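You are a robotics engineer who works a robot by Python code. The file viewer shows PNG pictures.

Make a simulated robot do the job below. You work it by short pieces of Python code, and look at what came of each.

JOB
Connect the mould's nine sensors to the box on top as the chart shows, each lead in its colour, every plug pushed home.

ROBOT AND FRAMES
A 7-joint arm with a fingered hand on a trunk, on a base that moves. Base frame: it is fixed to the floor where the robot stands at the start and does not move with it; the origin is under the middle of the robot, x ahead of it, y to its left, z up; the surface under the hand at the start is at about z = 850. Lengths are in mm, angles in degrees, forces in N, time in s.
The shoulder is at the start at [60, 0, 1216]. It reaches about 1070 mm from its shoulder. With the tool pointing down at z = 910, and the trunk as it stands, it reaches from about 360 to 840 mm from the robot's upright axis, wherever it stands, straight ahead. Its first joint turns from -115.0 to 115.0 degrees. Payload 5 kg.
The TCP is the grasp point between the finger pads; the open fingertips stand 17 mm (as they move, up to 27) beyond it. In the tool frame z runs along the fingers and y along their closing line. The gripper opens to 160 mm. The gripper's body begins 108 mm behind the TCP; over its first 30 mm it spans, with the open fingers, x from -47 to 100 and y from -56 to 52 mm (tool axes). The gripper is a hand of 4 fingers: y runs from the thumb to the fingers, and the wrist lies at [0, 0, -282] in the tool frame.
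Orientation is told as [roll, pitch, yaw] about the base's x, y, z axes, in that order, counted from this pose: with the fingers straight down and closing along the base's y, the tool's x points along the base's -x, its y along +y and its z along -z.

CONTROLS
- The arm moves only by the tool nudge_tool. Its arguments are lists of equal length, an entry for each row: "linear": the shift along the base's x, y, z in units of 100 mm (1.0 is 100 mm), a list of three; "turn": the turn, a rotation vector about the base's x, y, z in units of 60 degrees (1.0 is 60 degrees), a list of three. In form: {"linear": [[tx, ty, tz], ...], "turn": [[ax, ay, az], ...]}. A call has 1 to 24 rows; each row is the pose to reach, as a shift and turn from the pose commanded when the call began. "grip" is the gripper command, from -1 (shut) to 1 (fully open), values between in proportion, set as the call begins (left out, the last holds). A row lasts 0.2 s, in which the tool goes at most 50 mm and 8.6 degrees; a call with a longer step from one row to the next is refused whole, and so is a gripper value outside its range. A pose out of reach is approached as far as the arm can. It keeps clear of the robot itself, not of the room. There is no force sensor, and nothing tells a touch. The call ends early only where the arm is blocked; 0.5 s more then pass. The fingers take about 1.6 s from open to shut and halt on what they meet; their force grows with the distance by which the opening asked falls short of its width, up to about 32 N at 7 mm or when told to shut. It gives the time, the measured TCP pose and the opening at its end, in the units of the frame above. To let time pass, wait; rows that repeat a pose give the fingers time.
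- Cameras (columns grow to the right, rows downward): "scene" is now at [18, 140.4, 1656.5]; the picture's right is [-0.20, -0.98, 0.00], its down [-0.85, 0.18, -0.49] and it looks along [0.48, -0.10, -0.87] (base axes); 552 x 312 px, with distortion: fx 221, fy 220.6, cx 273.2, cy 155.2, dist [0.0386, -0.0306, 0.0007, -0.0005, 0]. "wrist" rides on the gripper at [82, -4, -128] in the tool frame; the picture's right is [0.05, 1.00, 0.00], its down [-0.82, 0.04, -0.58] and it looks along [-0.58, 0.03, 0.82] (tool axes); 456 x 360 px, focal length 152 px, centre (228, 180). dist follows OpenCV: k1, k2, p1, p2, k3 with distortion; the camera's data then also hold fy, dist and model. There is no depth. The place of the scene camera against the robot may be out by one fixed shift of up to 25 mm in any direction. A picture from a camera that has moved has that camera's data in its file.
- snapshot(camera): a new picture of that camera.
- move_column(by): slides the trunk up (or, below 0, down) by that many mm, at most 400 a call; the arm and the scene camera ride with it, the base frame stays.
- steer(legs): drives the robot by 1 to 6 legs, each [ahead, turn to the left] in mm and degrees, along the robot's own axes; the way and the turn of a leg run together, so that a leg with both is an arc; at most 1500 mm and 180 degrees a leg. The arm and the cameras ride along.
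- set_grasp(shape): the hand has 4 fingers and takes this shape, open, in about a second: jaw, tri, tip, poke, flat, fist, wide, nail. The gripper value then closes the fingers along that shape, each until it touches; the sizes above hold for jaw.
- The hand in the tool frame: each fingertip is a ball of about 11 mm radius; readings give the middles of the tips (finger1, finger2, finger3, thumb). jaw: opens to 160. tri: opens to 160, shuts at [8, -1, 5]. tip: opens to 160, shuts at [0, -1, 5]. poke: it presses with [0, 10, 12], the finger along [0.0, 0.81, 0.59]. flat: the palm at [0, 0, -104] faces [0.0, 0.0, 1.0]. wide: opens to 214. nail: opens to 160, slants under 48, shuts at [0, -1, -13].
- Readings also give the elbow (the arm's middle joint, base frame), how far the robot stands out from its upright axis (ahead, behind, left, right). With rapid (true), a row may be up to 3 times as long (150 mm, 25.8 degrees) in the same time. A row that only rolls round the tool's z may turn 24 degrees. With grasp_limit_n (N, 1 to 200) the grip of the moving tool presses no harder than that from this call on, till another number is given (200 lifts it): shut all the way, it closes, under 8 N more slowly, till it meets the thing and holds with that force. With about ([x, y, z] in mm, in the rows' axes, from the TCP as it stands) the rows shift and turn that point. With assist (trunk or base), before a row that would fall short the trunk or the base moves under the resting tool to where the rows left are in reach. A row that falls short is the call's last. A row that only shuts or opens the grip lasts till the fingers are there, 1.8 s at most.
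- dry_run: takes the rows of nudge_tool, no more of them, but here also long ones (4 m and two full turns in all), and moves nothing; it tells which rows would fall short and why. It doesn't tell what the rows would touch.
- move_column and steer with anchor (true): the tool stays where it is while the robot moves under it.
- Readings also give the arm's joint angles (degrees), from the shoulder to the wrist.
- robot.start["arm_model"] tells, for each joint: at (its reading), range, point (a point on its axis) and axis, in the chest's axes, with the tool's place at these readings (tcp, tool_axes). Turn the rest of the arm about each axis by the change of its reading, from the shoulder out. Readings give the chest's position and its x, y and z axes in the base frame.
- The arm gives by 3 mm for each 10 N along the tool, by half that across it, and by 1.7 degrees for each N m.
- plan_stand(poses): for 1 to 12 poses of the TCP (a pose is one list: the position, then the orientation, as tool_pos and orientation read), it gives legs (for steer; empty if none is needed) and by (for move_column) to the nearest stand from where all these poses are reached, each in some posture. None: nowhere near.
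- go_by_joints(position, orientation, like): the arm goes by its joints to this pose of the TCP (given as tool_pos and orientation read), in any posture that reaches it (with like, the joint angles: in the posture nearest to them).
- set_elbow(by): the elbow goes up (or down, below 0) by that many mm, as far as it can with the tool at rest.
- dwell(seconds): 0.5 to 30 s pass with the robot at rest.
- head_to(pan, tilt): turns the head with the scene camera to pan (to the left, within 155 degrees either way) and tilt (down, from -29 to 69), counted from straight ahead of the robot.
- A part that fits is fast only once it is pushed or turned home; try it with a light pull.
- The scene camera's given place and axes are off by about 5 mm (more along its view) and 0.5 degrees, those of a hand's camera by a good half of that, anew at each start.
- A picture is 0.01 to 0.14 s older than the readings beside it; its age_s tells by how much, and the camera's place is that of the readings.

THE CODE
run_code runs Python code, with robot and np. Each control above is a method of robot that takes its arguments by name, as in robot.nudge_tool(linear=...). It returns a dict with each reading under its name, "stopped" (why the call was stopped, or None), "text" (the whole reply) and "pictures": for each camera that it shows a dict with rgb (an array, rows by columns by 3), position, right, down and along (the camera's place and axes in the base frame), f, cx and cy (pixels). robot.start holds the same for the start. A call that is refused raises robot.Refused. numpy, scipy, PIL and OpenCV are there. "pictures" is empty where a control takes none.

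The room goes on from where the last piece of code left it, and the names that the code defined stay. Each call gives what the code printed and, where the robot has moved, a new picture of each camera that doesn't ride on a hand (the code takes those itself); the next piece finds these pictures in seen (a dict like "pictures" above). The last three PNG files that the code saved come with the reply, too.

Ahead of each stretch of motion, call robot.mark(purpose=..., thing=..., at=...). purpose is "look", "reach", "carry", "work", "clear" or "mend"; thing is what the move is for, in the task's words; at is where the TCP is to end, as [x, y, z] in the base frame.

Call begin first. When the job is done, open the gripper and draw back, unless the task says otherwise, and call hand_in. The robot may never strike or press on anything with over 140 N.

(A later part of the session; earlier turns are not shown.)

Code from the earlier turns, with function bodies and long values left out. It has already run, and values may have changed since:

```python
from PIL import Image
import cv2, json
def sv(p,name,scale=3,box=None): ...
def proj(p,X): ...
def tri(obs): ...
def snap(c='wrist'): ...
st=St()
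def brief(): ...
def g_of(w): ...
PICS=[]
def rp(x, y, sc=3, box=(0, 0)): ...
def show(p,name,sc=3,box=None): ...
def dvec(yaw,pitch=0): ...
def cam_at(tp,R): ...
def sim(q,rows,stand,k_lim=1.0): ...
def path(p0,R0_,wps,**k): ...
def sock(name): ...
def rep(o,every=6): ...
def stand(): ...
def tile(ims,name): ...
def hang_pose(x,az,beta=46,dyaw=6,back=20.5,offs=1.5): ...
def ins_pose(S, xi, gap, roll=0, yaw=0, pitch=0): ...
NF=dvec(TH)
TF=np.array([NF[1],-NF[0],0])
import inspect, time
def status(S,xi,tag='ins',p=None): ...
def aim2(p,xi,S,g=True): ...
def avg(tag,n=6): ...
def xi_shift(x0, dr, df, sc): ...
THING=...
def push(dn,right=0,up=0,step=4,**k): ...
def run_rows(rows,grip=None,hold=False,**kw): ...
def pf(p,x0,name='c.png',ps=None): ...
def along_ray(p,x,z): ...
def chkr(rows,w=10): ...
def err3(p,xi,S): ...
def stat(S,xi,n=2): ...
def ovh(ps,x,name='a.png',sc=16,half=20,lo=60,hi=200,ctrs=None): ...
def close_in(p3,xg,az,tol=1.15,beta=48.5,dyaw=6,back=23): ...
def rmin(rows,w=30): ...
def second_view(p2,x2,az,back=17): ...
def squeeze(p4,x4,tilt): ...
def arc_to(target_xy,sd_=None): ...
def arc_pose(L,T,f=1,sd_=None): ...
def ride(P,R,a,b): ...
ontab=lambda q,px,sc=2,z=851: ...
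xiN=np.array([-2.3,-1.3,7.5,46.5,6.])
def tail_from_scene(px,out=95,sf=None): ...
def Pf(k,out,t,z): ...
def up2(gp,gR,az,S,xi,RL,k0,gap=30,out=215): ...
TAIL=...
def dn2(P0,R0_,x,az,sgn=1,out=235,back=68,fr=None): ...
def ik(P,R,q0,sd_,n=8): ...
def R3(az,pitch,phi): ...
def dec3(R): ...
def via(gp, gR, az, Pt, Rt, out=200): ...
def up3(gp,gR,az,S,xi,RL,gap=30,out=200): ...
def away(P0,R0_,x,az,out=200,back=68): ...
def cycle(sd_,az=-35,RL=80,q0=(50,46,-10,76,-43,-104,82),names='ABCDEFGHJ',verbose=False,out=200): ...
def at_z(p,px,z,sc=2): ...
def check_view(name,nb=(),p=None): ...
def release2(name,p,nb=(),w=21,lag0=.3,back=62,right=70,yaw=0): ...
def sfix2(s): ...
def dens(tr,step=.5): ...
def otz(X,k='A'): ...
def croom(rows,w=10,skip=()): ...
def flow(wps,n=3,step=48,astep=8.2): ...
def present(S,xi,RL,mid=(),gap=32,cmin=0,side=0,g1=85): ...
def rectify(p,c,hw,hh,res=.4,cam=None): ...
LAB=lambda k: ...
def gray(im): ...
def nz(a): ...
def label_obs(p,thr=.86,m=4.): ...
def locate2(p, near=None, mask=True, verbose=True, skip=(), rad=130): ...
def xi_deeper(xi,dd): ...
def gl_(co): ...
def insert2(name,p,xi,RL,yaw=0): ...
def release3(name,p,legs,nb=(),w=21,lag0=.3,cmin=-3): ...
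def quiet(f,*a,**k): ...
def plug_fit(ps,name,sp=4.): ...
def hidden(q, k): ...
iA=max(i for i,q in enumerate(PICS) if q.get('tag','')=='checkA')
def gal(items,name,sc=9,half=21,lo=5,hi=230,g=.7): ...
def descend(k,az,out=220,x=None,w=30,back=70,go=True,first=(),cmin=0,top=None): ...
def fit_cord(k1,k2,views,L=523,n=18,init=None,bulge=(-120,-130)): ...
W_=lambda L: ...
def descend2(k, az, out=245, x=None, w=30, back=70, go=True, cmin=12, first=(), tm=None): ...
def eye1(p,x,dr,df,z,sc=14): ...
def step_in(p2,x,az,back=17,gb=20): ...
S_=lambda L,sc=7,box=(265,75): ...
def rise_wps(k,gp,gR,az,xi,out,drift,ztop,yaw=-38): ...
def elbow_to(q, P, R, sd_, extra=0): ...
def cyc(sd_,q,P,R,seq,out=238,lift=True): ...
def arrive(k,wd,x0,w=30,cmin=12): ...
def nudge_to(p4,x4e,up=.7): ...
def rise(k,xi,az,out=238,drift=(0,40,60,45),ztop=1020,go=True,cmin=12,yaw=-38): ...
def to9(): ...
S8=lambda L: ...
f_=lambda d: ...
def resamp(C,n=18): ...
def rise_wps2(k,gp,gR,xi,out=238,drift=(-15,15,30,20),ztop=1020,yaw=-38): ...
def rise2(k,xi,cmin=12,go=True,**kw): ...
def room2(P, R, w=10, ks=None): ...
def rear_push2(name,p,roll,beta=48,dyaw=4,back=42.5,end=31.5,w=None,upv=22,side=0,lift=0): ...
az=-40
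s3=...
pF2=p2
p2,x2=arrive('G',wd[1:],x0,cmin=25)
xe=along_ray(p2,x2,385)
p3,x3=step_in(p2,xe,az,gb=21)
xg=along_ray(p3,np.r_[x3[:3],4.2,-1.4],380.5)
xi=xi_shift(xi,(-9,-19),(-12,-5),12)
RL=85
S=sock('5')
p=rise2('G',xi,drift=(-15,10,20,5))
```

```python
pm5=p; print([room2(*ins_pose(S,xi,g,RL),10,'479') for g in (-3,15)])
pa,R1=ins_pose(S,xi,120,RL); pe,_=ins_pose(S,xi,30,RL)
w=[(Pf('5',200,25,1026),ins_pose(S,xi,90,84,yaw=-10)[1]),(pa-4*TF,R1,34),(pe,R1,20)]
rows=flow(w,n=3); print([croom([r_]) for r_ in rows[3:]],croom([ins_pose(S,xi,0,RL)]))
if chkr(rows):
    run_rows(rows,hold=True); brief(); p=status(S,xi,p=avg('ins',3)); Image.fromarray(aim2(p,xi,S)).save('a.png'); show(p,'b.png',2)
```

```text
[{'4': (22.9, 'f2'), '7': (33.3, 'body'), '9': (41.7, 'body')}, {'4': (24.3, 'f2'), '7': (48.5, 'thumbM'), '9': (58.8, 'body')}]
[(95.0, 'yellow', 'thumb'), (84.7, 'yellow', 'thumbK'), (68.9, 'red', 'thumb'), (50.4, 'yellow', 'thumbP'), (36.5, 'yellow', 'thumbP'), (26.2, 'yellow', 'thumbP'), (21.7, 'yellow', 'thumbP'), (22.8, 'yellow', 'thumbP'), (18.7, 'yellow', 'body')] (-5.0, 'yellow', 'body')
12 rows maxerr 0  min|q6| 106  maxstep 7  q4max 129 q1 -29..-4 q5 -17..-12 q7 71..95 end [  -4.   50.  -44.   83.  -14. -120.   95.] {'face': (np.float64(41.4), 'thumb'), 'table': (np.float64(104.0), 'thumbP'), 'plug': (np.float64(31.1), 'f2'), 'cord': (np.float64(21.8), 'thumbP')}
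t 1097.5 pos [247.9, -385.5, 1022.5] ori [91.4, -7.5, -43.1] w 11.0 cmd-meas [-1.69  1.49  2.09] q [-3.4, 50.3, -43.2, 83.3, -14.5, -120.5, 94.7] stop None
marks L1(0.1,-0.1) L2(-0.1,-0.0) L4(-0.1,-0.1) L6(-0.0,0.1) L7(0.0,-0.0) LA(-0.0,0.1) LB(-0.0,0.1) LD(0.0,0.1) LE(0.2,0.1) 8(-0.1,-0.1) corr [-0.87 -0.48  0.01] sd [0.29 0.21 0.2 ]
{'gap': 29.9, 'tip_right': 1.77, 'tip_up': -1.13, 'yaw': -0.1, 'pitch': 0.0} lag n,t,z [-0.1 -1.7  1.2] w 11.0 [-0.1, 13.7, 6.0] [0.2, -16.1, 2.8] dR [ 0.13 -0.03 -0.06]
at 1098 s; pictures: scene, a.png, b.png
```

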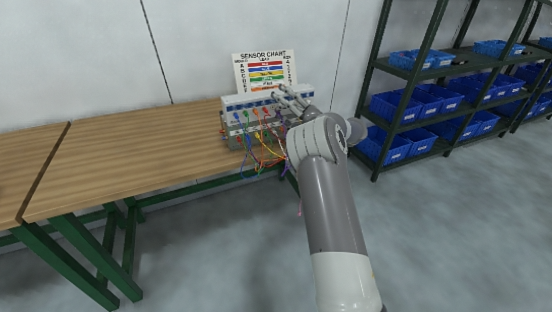

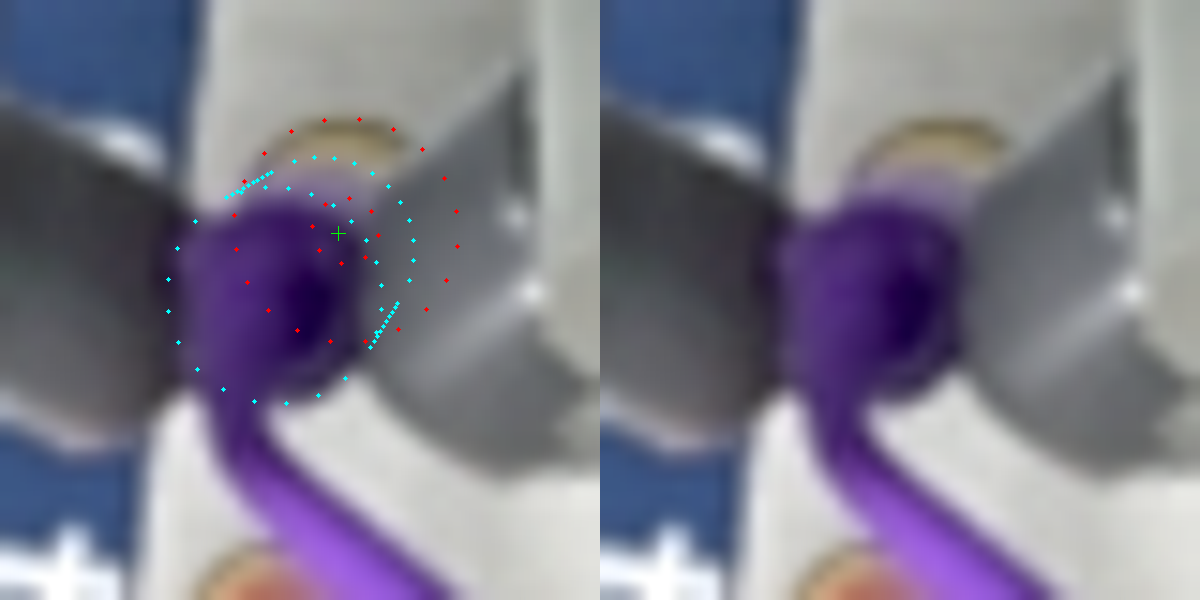

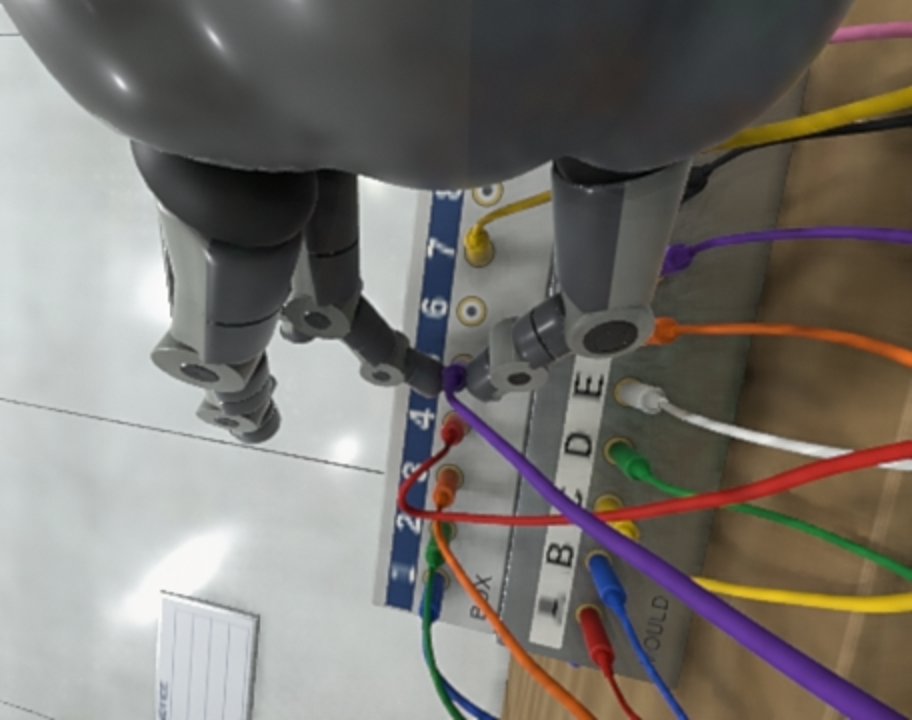

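```python
pG=p; xi=xi_shift(xi,(0,4),(-5,2),15); print(xi)
p=insert2('5',p,xi,RL); brief()
```

```text
[-1.13 -0.41  6.69 49.99  5.01]
gap 18.2 tip [0.5 1.6] lag 1.1 -2.1 -0.3 f3 30.9 yaw -0.2 pitch 0.2 [-0.1, 13.7, 6.0] [0.2, -16.1, 2.8]
gap 17.2 tip [-0.8 -0.1] lag 1.3 -1.4 -0.4 f3 29.9 yaw -0.2 pitch 0.2 [-0.1, 13.7, 6.0] [0.2, -16.1, 2.8]
gap 16.6 tip [ 0.9 -0.4] lag 1.9 -2.2 0.0 f3 29.3 yaw -0.2 pitch 0.2 [-0.1, 13.7, 6.0] [0.2, -16.1, 2.8]
gap 6.5 tip [-0.5 -0.2] lag 2.4 -1.6 0.5 f3 19.2 yaw -0.1 pitch 0.3 [-0.1, 13.7, 6.0] [0.2, -16.1, 2.8]
gap -0.9 tip [-0.3  0.4] lag 4.0 -1.6 0.3 f3 11.4 yaw -0.0 pitch 0.0 [-0.1, 13.7, 6.0] [0.2, -16.1, 2.8]
gap -2.4 tip [-0. -0.] lag 7.5 -1.9 0.9 f3 10.0 yaw 0.2 pitch 0.1 [0.1, 13.9, 5.1] [0.2, -16.1, 2.8]
t 1103.0 pos [278.6, -380.4, 1023.6] ori [90.4, -7.4, -42.7] w 11.6 cmd-meas [7.07 2.67 1.82] q [-2.8, 53.6, -43.0, 75.7, -15.7, -115.9, 96.1] stop None
at 1103 s; pictures: scene, a.png
```

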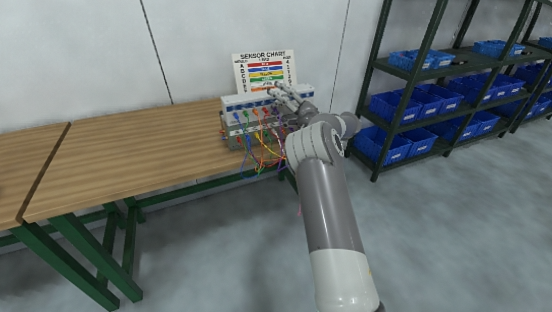

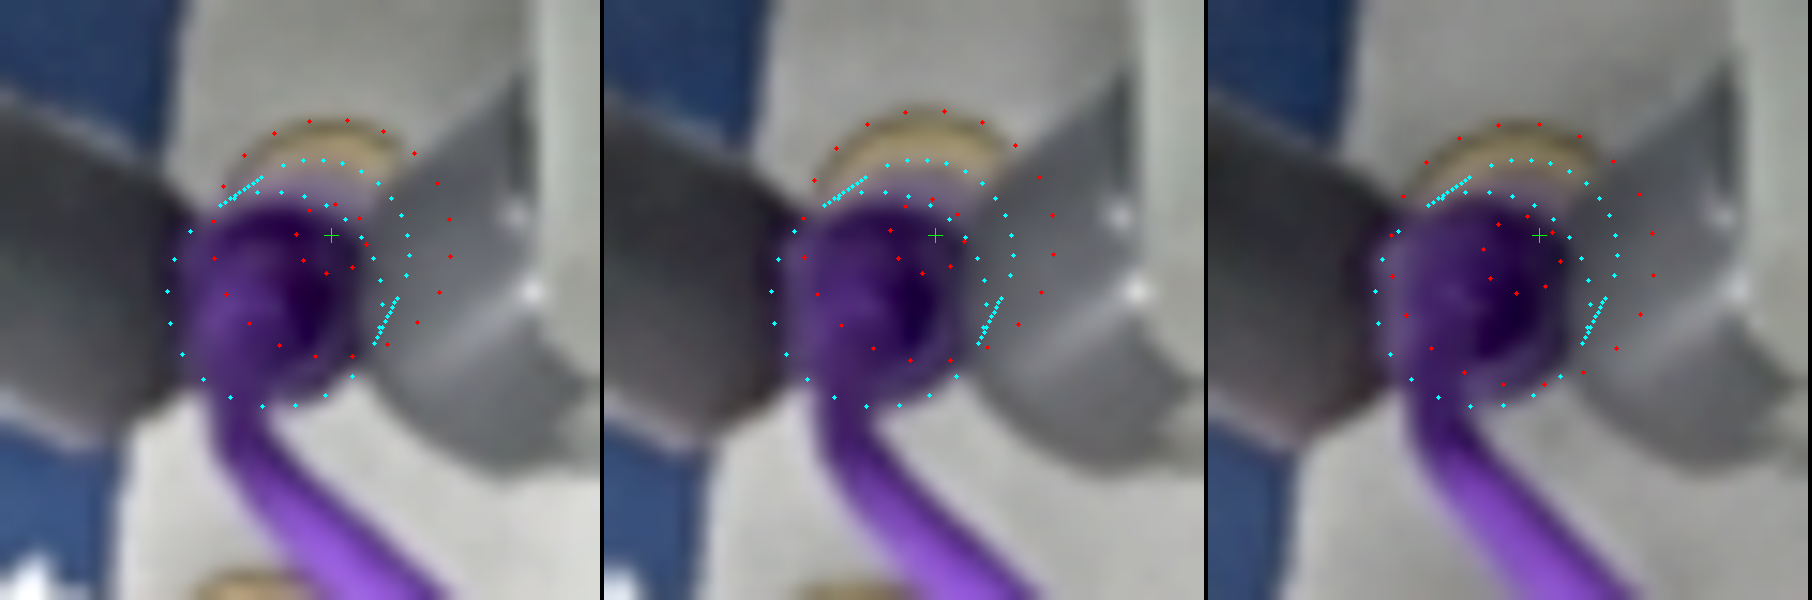

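```python
g0=err3(p,xi,S)[0]; push(2.5,step=2.5); p=stat(S,xi)
if g0-err3(p,xi,S)[0]<1:
    p=release3('5',p,[(30,17,0),(85,62,0)],nb=('4','7'),lag0=1.7,cmin=-40); pc5=p
```

```text
gap -2.7 tip [-0.1 -0.1] lag 9.7 -1.9 1.0 f3 9.7 yaw 0.3 pitch 0.1 [0.2, 15.2, 5.2] [0.2, -16.1, 2.8]
(-9.5, 'yellow', 'thumbM') {'face': (16.5, 'thumb'), 'table': (101.4, 'thumbP'), 'plug': (29.3, 'f2'), 'cord': (5.5, 'thumbM')}
eased lag [ 2.6 -1.7  0.7] moved back 0.9
t 1107.2 pos [202.4, -449.7, 1024.5] ori [90.6, -7.3, -43.0] w 21.9 cmd-meas [ 0.8  -0.39  0.92] q [4.4, 48.6, -41.6, 84.2, -15.6, -128.4, 98.7] stop None
marks L3(-0.2,-0.1) L4(-0.2,-0.2) L5(-0.0,-0.1) L7(0.0,-0.0) L8(0.1,-0.0) L9(-0.0,-0.1) LC(-0.0,0.1) LD(1.0,0.1) LE(-0.0,0.1) LF(-0.1,0.2) 8(-0.0,0.0) corr [-0.21 -1.83  0.09] sd [0.37 0.31 0.29]
5 gap,right,up,yaw,pitch [-1.09  0.   -0.03  1.2   0.75] rms 5.4
4 gap,right,up,yaw,pitch [-5.16  0.   -0.03 -0.57  0.52] rms 7.6
7 gap,right,up,yaw,pitch [1. 0. 0. 0. 0.] rms 10.2
at 1107 s; pictures: scene, a.png, b.png
```

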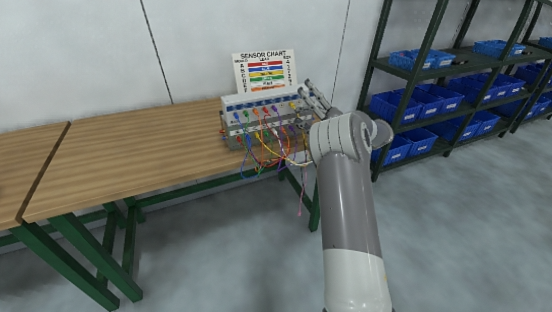

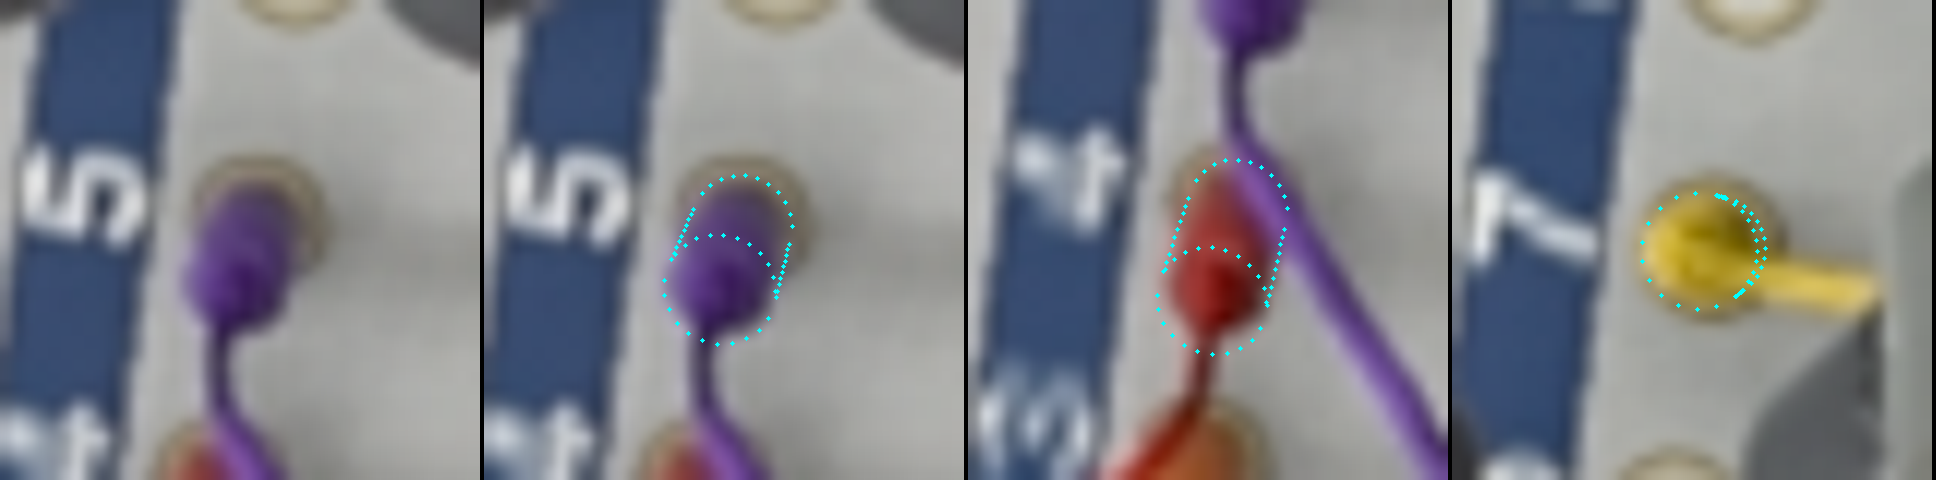

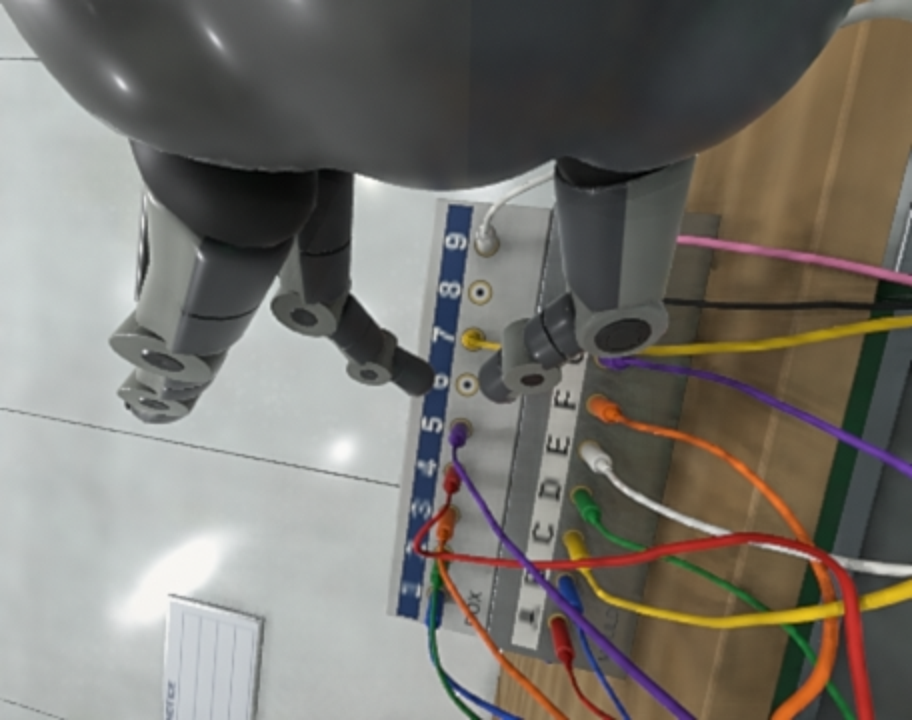

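```python
ups=[q for q in PICS[iA:] if q['tag']=='up']; print([otz(q['cam']['position'])[0].tolist() for q in ups])
def vert(q,c,hw=70,hh=250,res=.5,n=None):
    # the picture drawn onto an upright plane through c that faces the camera
    v=c-q['cam']['position']; v[2]=0; v/=np.linalg.norm(v); r_=np.array([v[1],-v[0],0]); T,Z=np.meshgrid(np.arange(-hw,hw,res),np.arange(hh,-hh,-res))
    X=c+T.reshape(-1,1)*r_+Z.reshape(-1,1)*np.array([0,0,1.]); uv=proj(q['cam'],X); uv[(X-q['cam']['position'])@q['cam']['along']<10]=-99
    im=cv2.remap(q['rgb'],uv[:,0].reshape(T.shape).astype(np.float32),uv[:,1].reshape(T.shape).astype(np.float32),cv2.INTER_CUBIC)
    im=(np.clip(im/190,0,1)**.7*255).astype(np.uint8)
    for z in range(300,1000,50):
        y=int((c[2]+hh-z)/res)
        if 0<y<im.shape[0]: cv2.putText(im,str(z),(2,y),0,.4,(255,255,0),1)
    return im
cT=Pf('H',92,15,620)
tile([vert(q,cT) for q in (ups[0],ups[2],ups[3],ups[-2])]+[vert({'cam':sfix2(s3),'rgb':s3['rgb']},cT)],'a.png')
```

```text
[[335.0, 4.0, 909.0], [326.0, 129.0, 1004.0], [342.0, 48.0, 975.0], [338.0, -49.0, 1031.0], [341.0, 210.0, 991.0], [367.0, 88.0, 1003.0], [367.0, 71.0, 1014.0], [350.0, 280.0, 1004.0], [373.0, 220.0, 1015.0], [363.0, 146.0, 1006.0], [369.0, 148.0, 1009.0], [362.0, 167.0, 1006.0]]
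at 1107 s; pictures: a.png
```

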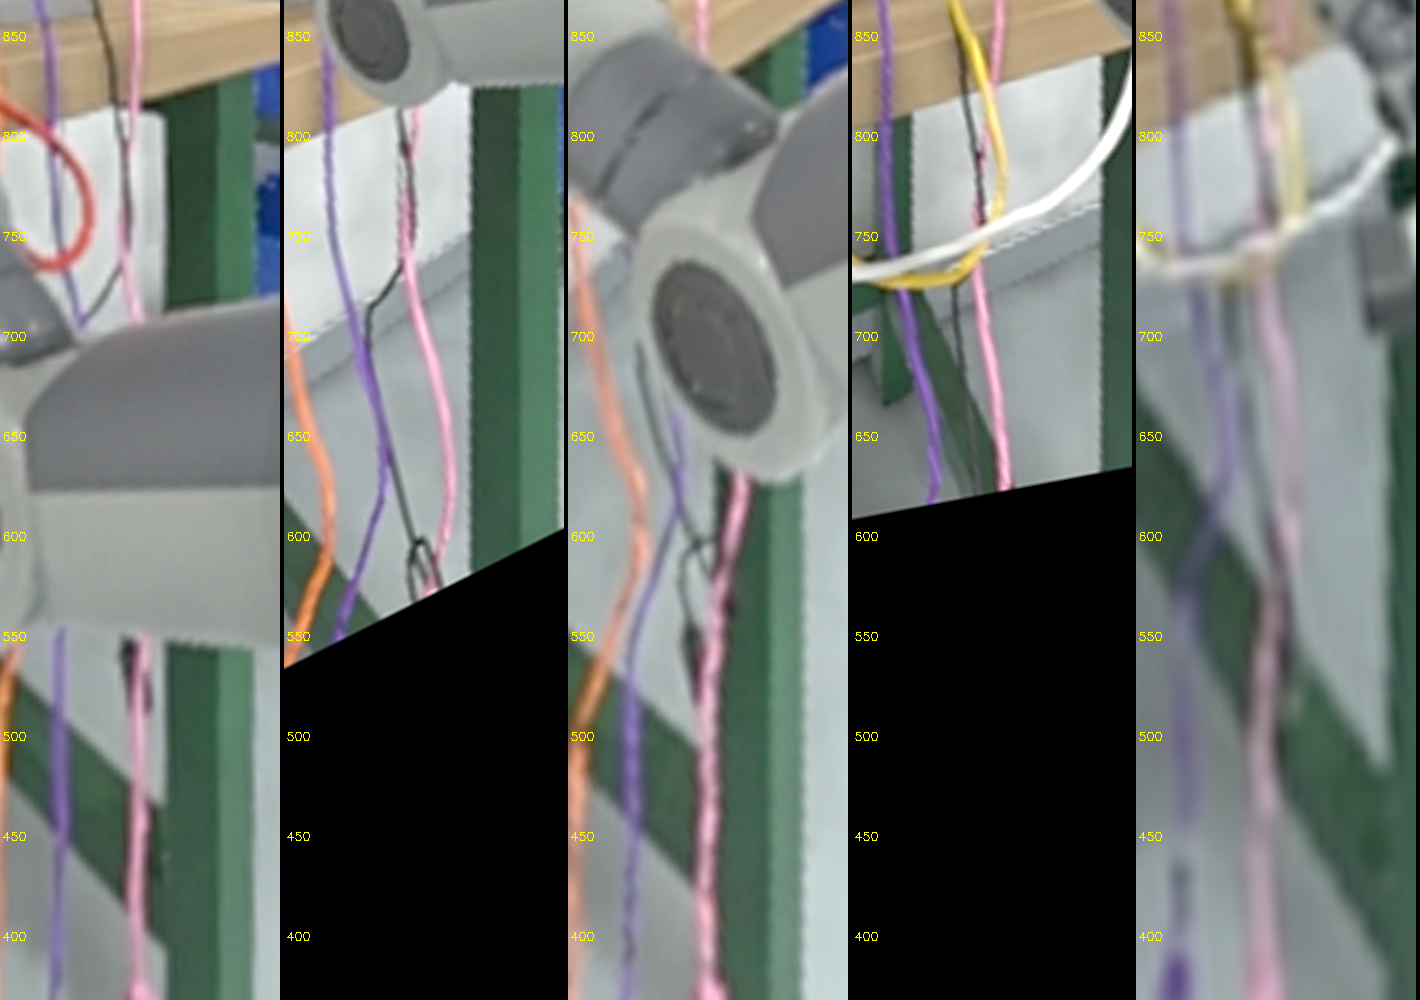

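```python
az=-40; x0=np.array([*TAIL['J'],0,0.]); gp,gR=hang_pose(x0,az,beta=48.5,dyaw=6,back=21.5,offs=.7)
Rh=ins_pose(S,xiN,90,80,yaw=-38)[1]
wl=[(st.cp-70*NF+8*TF,st.cR,40),(Pf('A',238,262,1005),Rh),(Pf('A',245,270,870),R3(2,3,-92)),(Pf('A',240,285,730),R3(-6,4,-80)),(Pf('A',185,300,635),R3(-10,6,-72))]
rows=flow(wl,n=3); print(chkr(rows,30),croom(rows,30))
o=sim(st.r['joint angles'],rows+path(*wl[-1][:2],[(Pf('A',185,255,520),R3(-30,25,-35)),(gp-70*dvec(az),gR),(gp,gR)]),stand()); print(rep(o))
cam_=cam_at(*wl[-1][:2]); print(otz(cam_['position']),[(455-u,359-v) for u,v in proj(cam_,[Pf('A',92,292,z) for z in (800,700,600,550,500)]).round()])
```

```text
17 rows maxerr 0  min|q6| 107  maxstep 8  q4max 134 q1 -18..5 q5 -17..31 q7 70..99 end [   0.   73.  -23.  112.   31. -107.   74.] {'face': (np.float64(103.2), 'thumb'), 'table': (np.float64(102.1), 'f1'), 'plug': (np.float64(76.9), 'thumb'), 'cord': (np.float64(31.1), 'thumb')}
True (11.3, 'yellow', 'thumbK')
maxerr 0  min|q6| 34  maxstep 9  q4max 134 q1 -18..7 q5 -17..79 q7 48..99 end [  7.  87.   5.  66.  79. -34.  48.]
[[284. 183. 671.]] [(np.float64(84.0), np.float64(278.0)), (np.float64(178.0), np.float64(254.0)), (np.float64(251.0), np.float64(236.0)), (np.float64(282.0), np.float64(228.0)), (np.float64(310.0), np.float64(221.0))]
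at 1107 s; pictures: none, as the robot has not moved
```

```python
robot.mark(purpose='reach',thing=THING['J'],at=list(gp))
run_rows(rows,grip=g_of(30),grasp_limit_n=200); brief(); time.sleep(.3); pt1=avg('tangle',8); show(pt1,'a.png',2)
tile([vert(pt1,Pf('H',92,12,650),hw=75,hh=190,res=.35)],'b.png')
```

```text
t 1111.0 pos [135.2, -534.8, 636.7] ori [83.8, 17.6, -102.0] w 29.4 cmd-meas [-0.85 -0.49 -1.7 ] q [0.6, 72.4, -22.5, 112.4, 31.0, -107.0, 73.0] stop None
at 1111 s; pictures: scene, a.png, b.png
```

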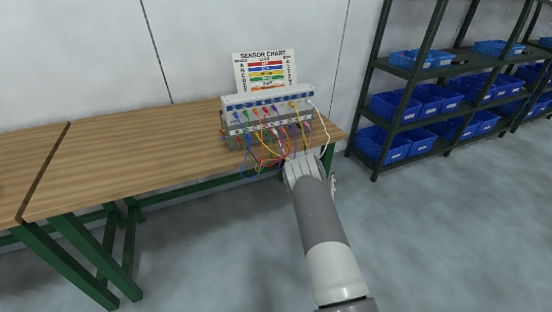

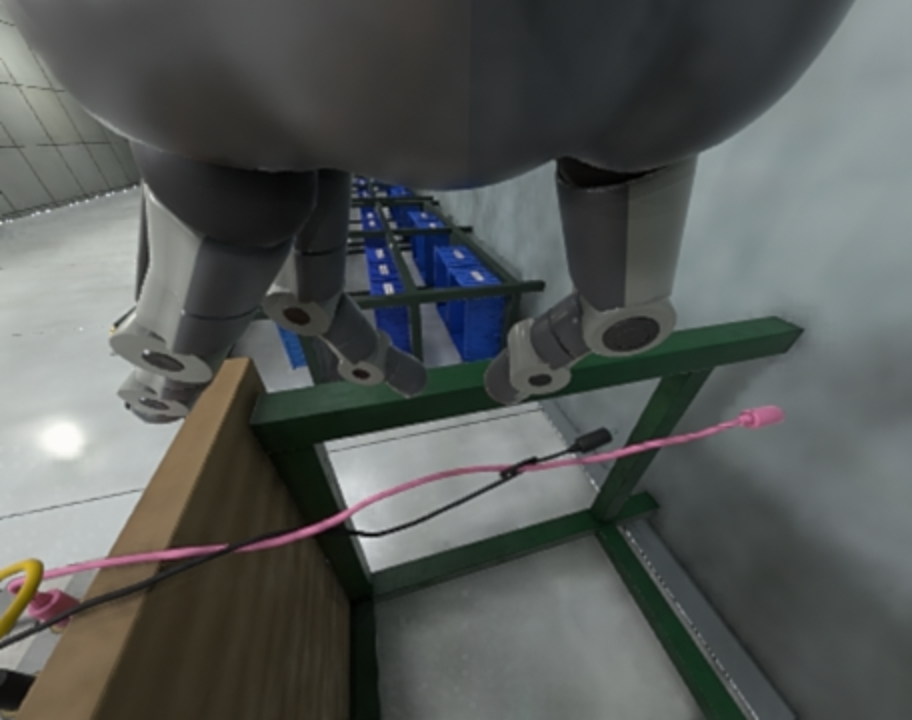

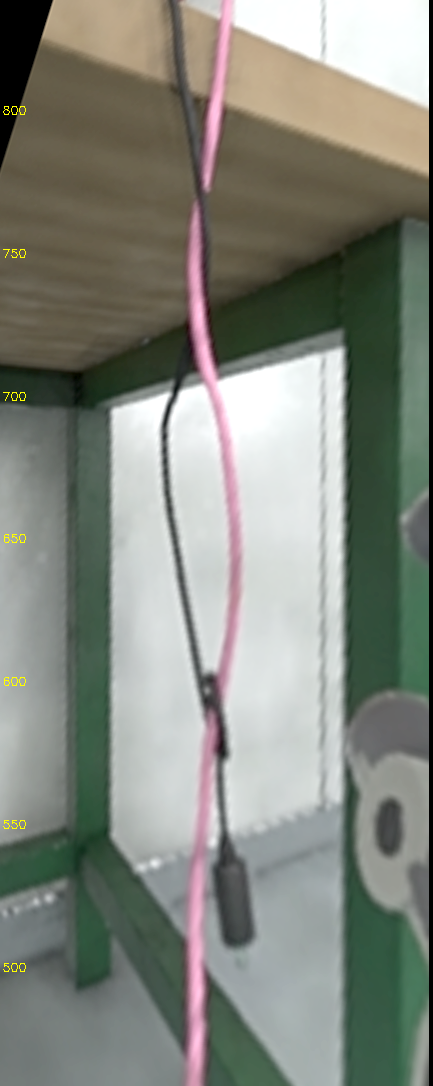

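```python
Xc,res=tri([(pt1['cam'],*rp(515,470,2)),(ups[2]['cam'],*rp(893,372,2))]); print(otz(Xc,'H'),res)
def patch(q,c,hw=32,hh=45,res=.14):
    v=c-q['cam']['position']; v/=np.linalg.norm(v); r_=np.cross(v,[0,0,1.]); r_/=np.linalg.norm(r_); u_=np.cross(r_,v); T,Z=np.meshgrid(np.arange(-hw,hw,res),np.arange(hh,-hh,-res))
    X=c+T.reshape(-1,1)*r_+Z.reshape(-1,1)*u_; uv=proj(q['cam'],X)
    im=cv2.remap(q['rgb'],uv[:,0].reshape(T.shape).astype(np.float32),uv[:,1].reshape(T.shape).astype(np.float32),cv2.INTER_LANCZOS4)
    return (np.clip(im/200,0,1)**.7*255).astype(np.uint8)
cc=Xc+[0,0,-8]
tile([patch(q,cc) for q in (pt1,ups[2],ups[3],{'cam':sfix2(s3),'rgb':s3['rgb']})],'a.png')
```

```text
[[ 96.   9. 595.]] [array([0.1, 0.2]), array([-0. , -0.2])]
at 1111 s; pictures: a.png
```

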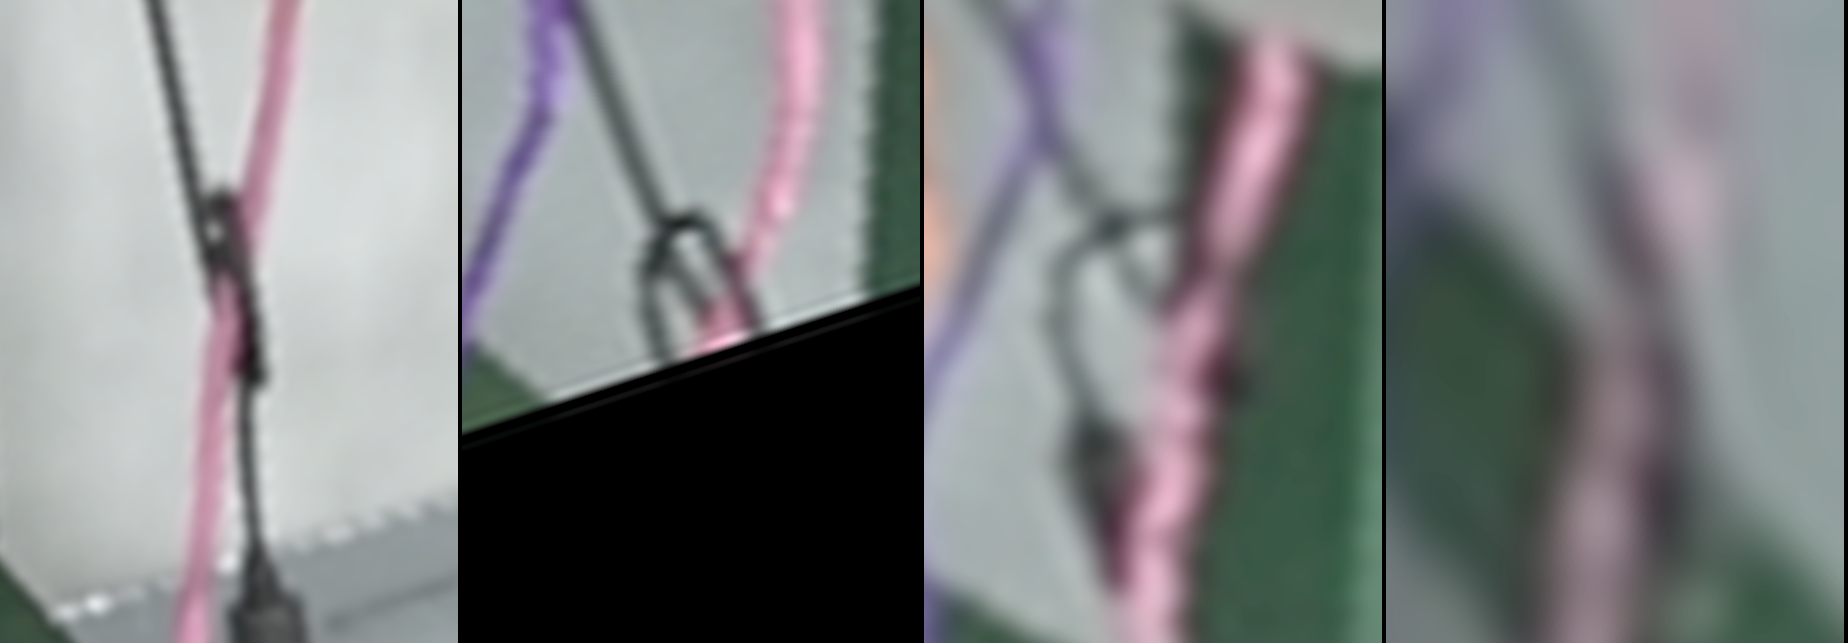

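```python
X,res=tri([(pt1['cam'],*rp(761,416,2)),(p2['cam'],*rp(392,497,2))]); print(X.round(1),res); pG2=p2
x0=np.r_[X,0,0]; gp,gR=hang_pose(x0,az,beta=48.5,dyaw=6,back=21.5,offs=.7)
p2,x2=arrive('J',[(Pf('A',195,255,520),R3(-30,25,-35)),(gp-70*dvec(az),gR)],x0,cmin=25)
```

```text
[ 214.4 -505.1  380. ] [array([0.5, 0. ]), array([-0.1,  0.5])]
14 rows maxerr 0  min|q6| 42  maxstep 6  q4max 113 q1 0..4 q5 32..71 q7 66..80 end [  4.  82.   7.  82.  71. -42.  66.] {'face': (np.float64(111.9), 'thumbP'), 'table': (np.float64(105.7), 'f1'), 'plug': (np.float64(210.2), 'f1'), 'cord': (np.float64(147.4), 'f1')}
(68.8, 'yellow', 'f1')
t 1115.0 pos [155.2, -460.1, 390.5] ori [7.9, 41.3, 145.4] w 29.4 cmd-meas [1.72 2.14 1.24] q [4.3, 82.4, 6.5, 82.2, 69.4, -42.4, 67.0] stop None
motion 0.02
J [ 216.87 -506.68  378.2     1.35    0.31] 5.8
at 1115 s; pictures: scene, c.png, b.png, a.png
```

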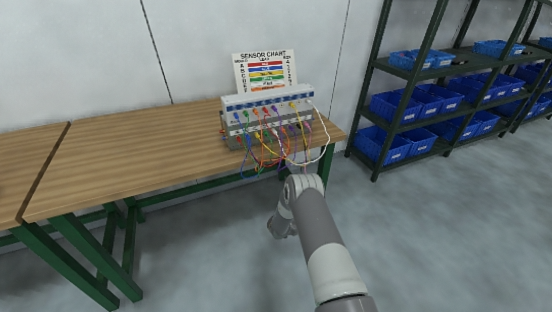

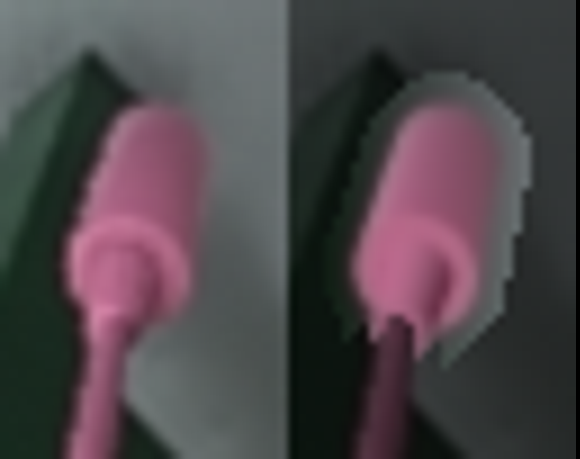

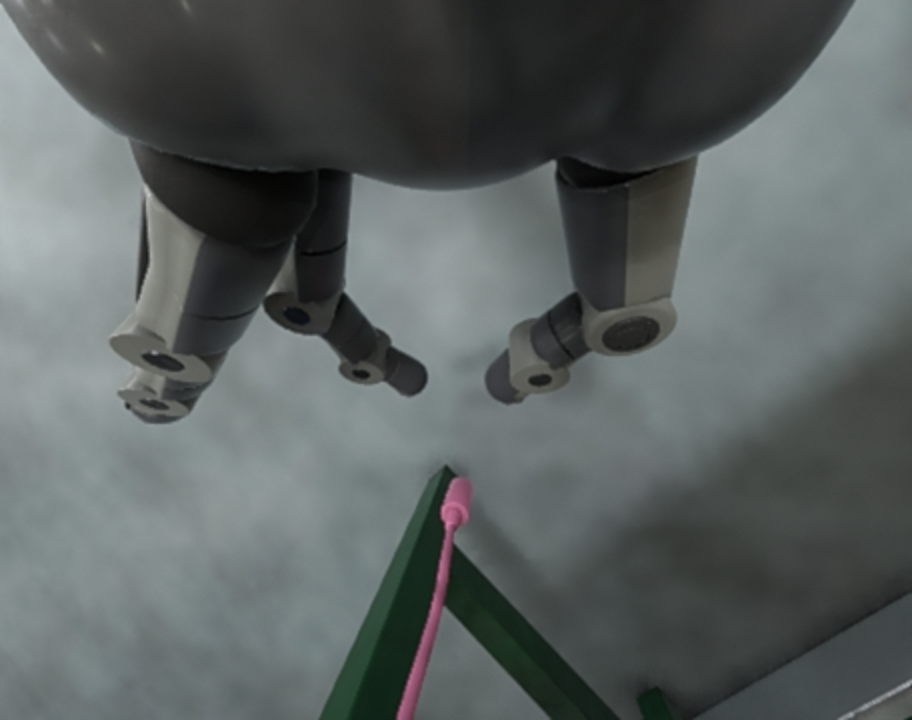

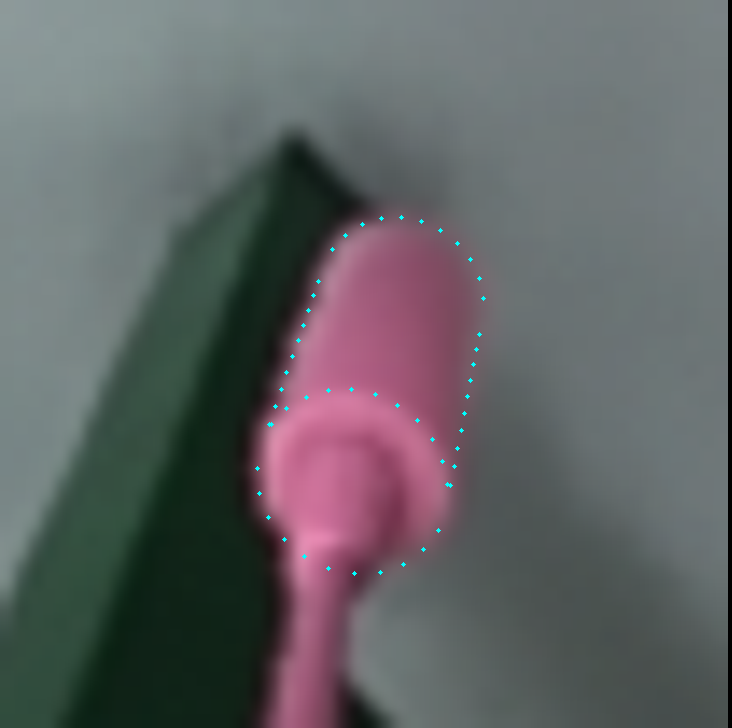

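```python
xe=x2.copy(); p3,x3=step_in(p2,xe,az,gb=21); brief(); print(pf(p3,xe,ps=[p2,p3]),pf(p3,xe,ps=[pt1,p2])); ovh([pt1,p2,p3],xe,lo=10,hi=200)
```

```text
view3 [ 217.53 -507.27  378.08   -0.09    2.07] 5.2
t 1116.4 pos [200.2, -494.7, 390.1] ori [6.5, 42.1, 144.2] w 29.4 cmd-meas [1.33 2.34 0.98] q [6.1, 85.6, 5.2, 71.9, 72.7, -36.6, 57.8] stop None
(array([ 218.02, -508.15,  375.69,    0.59,    0.58]), np.float64(5.653652775899657)) (array([ 216.37, -506.02,  379.62,    1.77,   -0.13]), np.float64(4.919142702752769))
at 1116 s; pictures: scene, c.png, a.png
```

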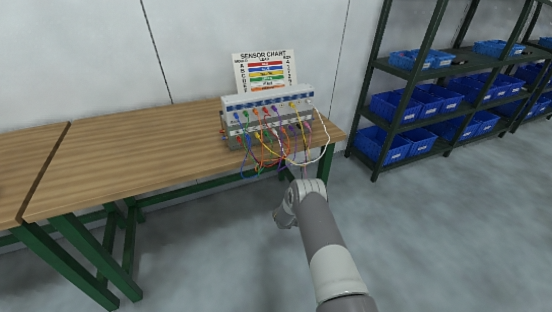

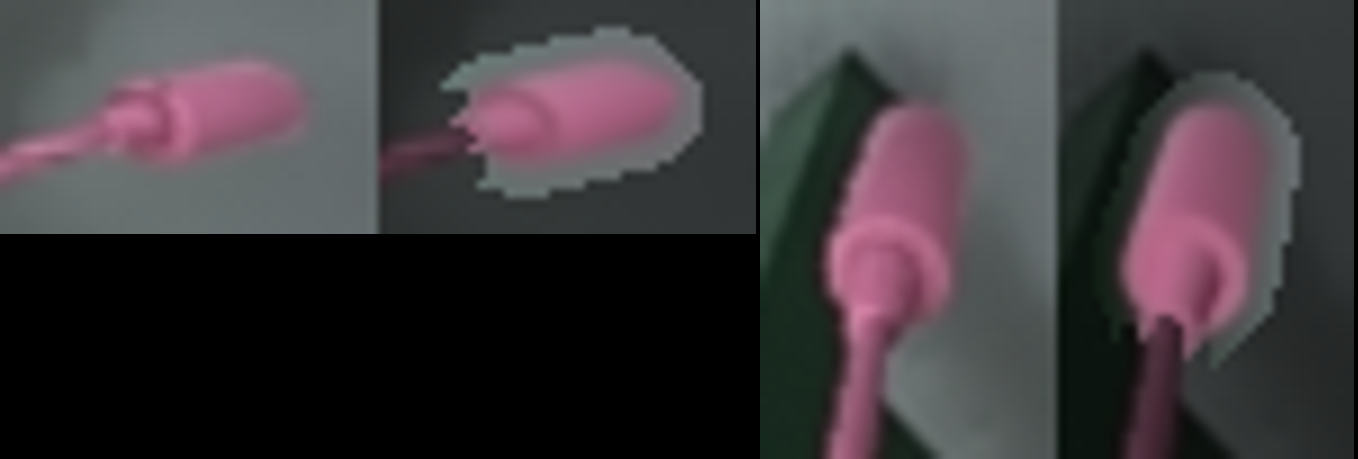

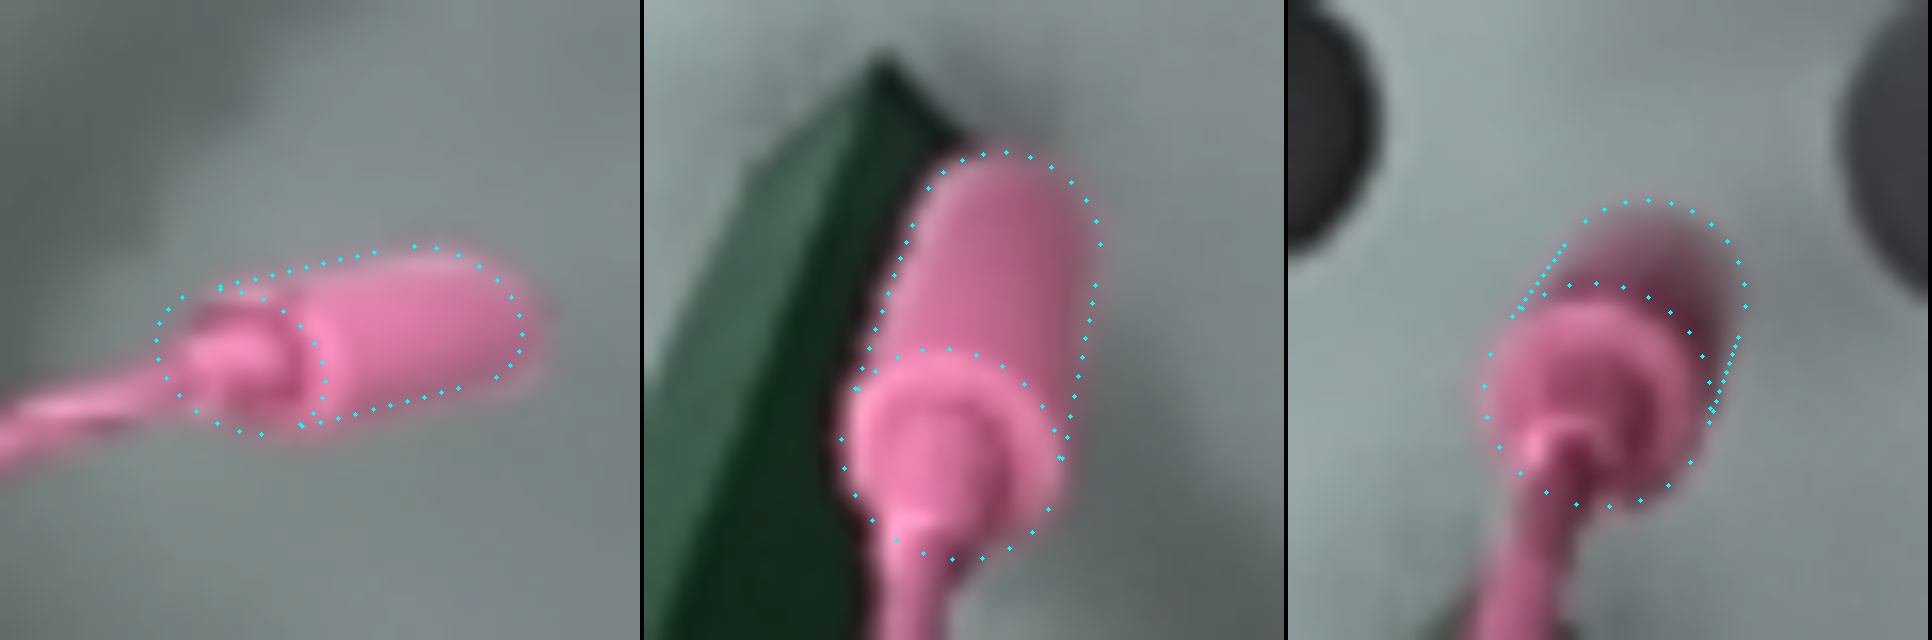

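```python
xg=along_ray(p3,np.r_[x3[:3],1.0,.5],376); print(xg)
p5,x4,xi=close_in(p3,xg,az,back=20.3)
```

```text
[ 217.85 -507.81  376.      1.      0.5 ]
[ 216.72 -507.43  376.     -3.09    0.72] {'back': 21.4, 'pinch_left': -0.1, 'pinch_up': 2.9, 'beta': 45.5, 'dyaw': 3.8}
[ 217.82 -507.75  376.     -3.73    3.21] {'back': 20.2, 'pinch_left': 0.9, 'pinch_up': 0.4, 'beta': 43.3, 'dyaw': 5.2}
t 1119.5 pos [214.3, -506.5, 385.9] ori [6.8, 41.6, 144.5] w 11.9 cmd-meas [1.89 0.14 0.71] q [6.7, 87.3, 5.0, 67.2, 76.6, -34.2, 51.2] stop None
[[29.5, 110.0, -2.8], [-0.3, 15.1, 4.7], [-30.1, 110.4, -3.6], [0.6, -15.5, 3.0]] apart 30.6
[-0.06 -0.12  5.69 45.98  5.68]
at 1120 s; pictures: scene, c.png, a.png
```

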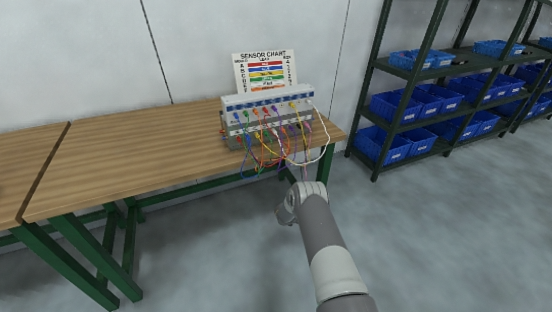

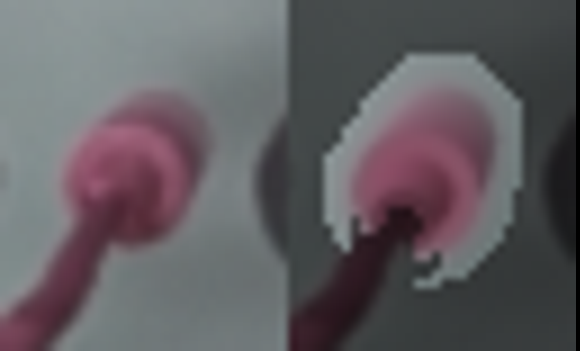

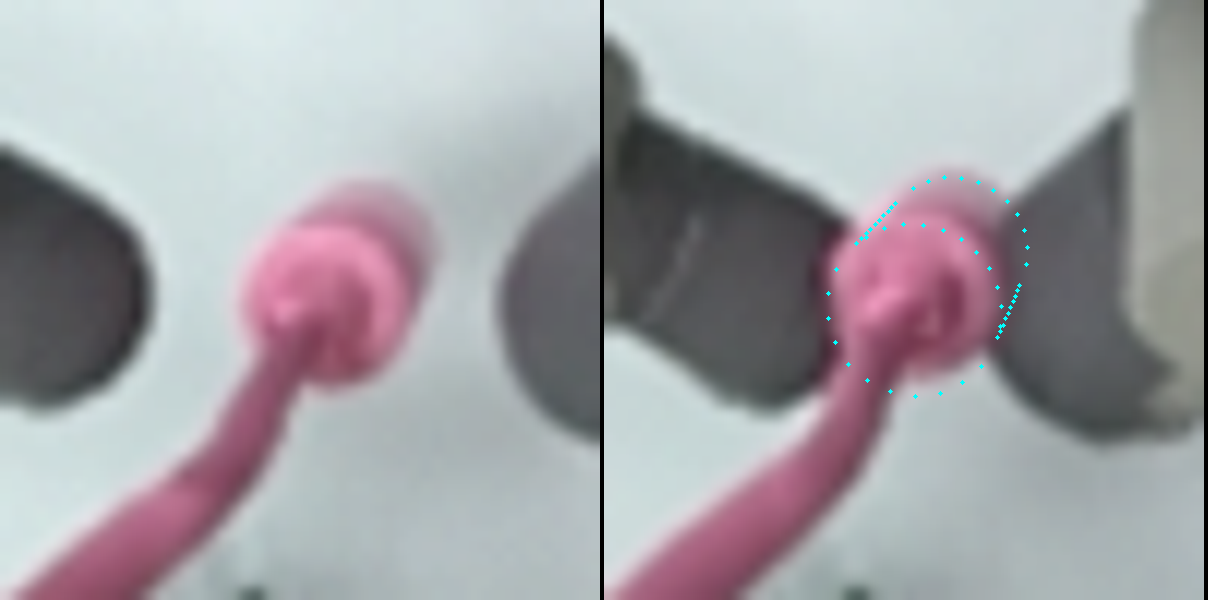

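```python
xi=xi_shift(xi,(1,-19),(0,-7),12); print(xi)
RL=88; S=sock('6'); wr=rise_wps2('J',st.cp,st.cR,xi,out=245,drift=(-50,-30,-25,-45))
rows=flow(wr[:4],n=2,step=44); print(croom(rows),croom(flow(wr)))
if chkr(rows):
    robot.mark(purpose='carry',thing=THING['J'],at=list(ins_pose(S,xi,.6,RL)[0]))
    run_rows(rows,hold=True); brief(); time.sleep(.4); p=avg('up',3); show(p,'a.png',2); s=snap('scene'); sv(s,'b.png',7,(215,85,375,235))
```

```text
[-1.05 -0.12  4.75 47.9   5.58]
(60.2, 'white', 'f1') (53.6, 'white', 'f1')
13 rows maxerr 0  min|q6| 39  maxstep 16  q4max 128 q1 -14..5 q5 46..70 q7 62..108 end [ -14.   69.  -35.  128.   46. -117.   97.] {'face': (np.float64(81.8), 'thumbP'), 'table': (np.float64(145.9), 'f1'), 'plug': (np.float64(221.3), 'f1'), 'cord': (np.float64(161.8), 'f1')}
t 1122.8 pos [73.9, -535.0, 717.5] ori [87.2, 24.2, -105.5] w 12.2 cmd-meas [-0.32  2.47  0.8 ] q [-13.0, 68.5, -34.7, 128.0, 46.0, -116.6, 96.7] stop None
at 1124 s; pictures: scene, a.png, b.png
```

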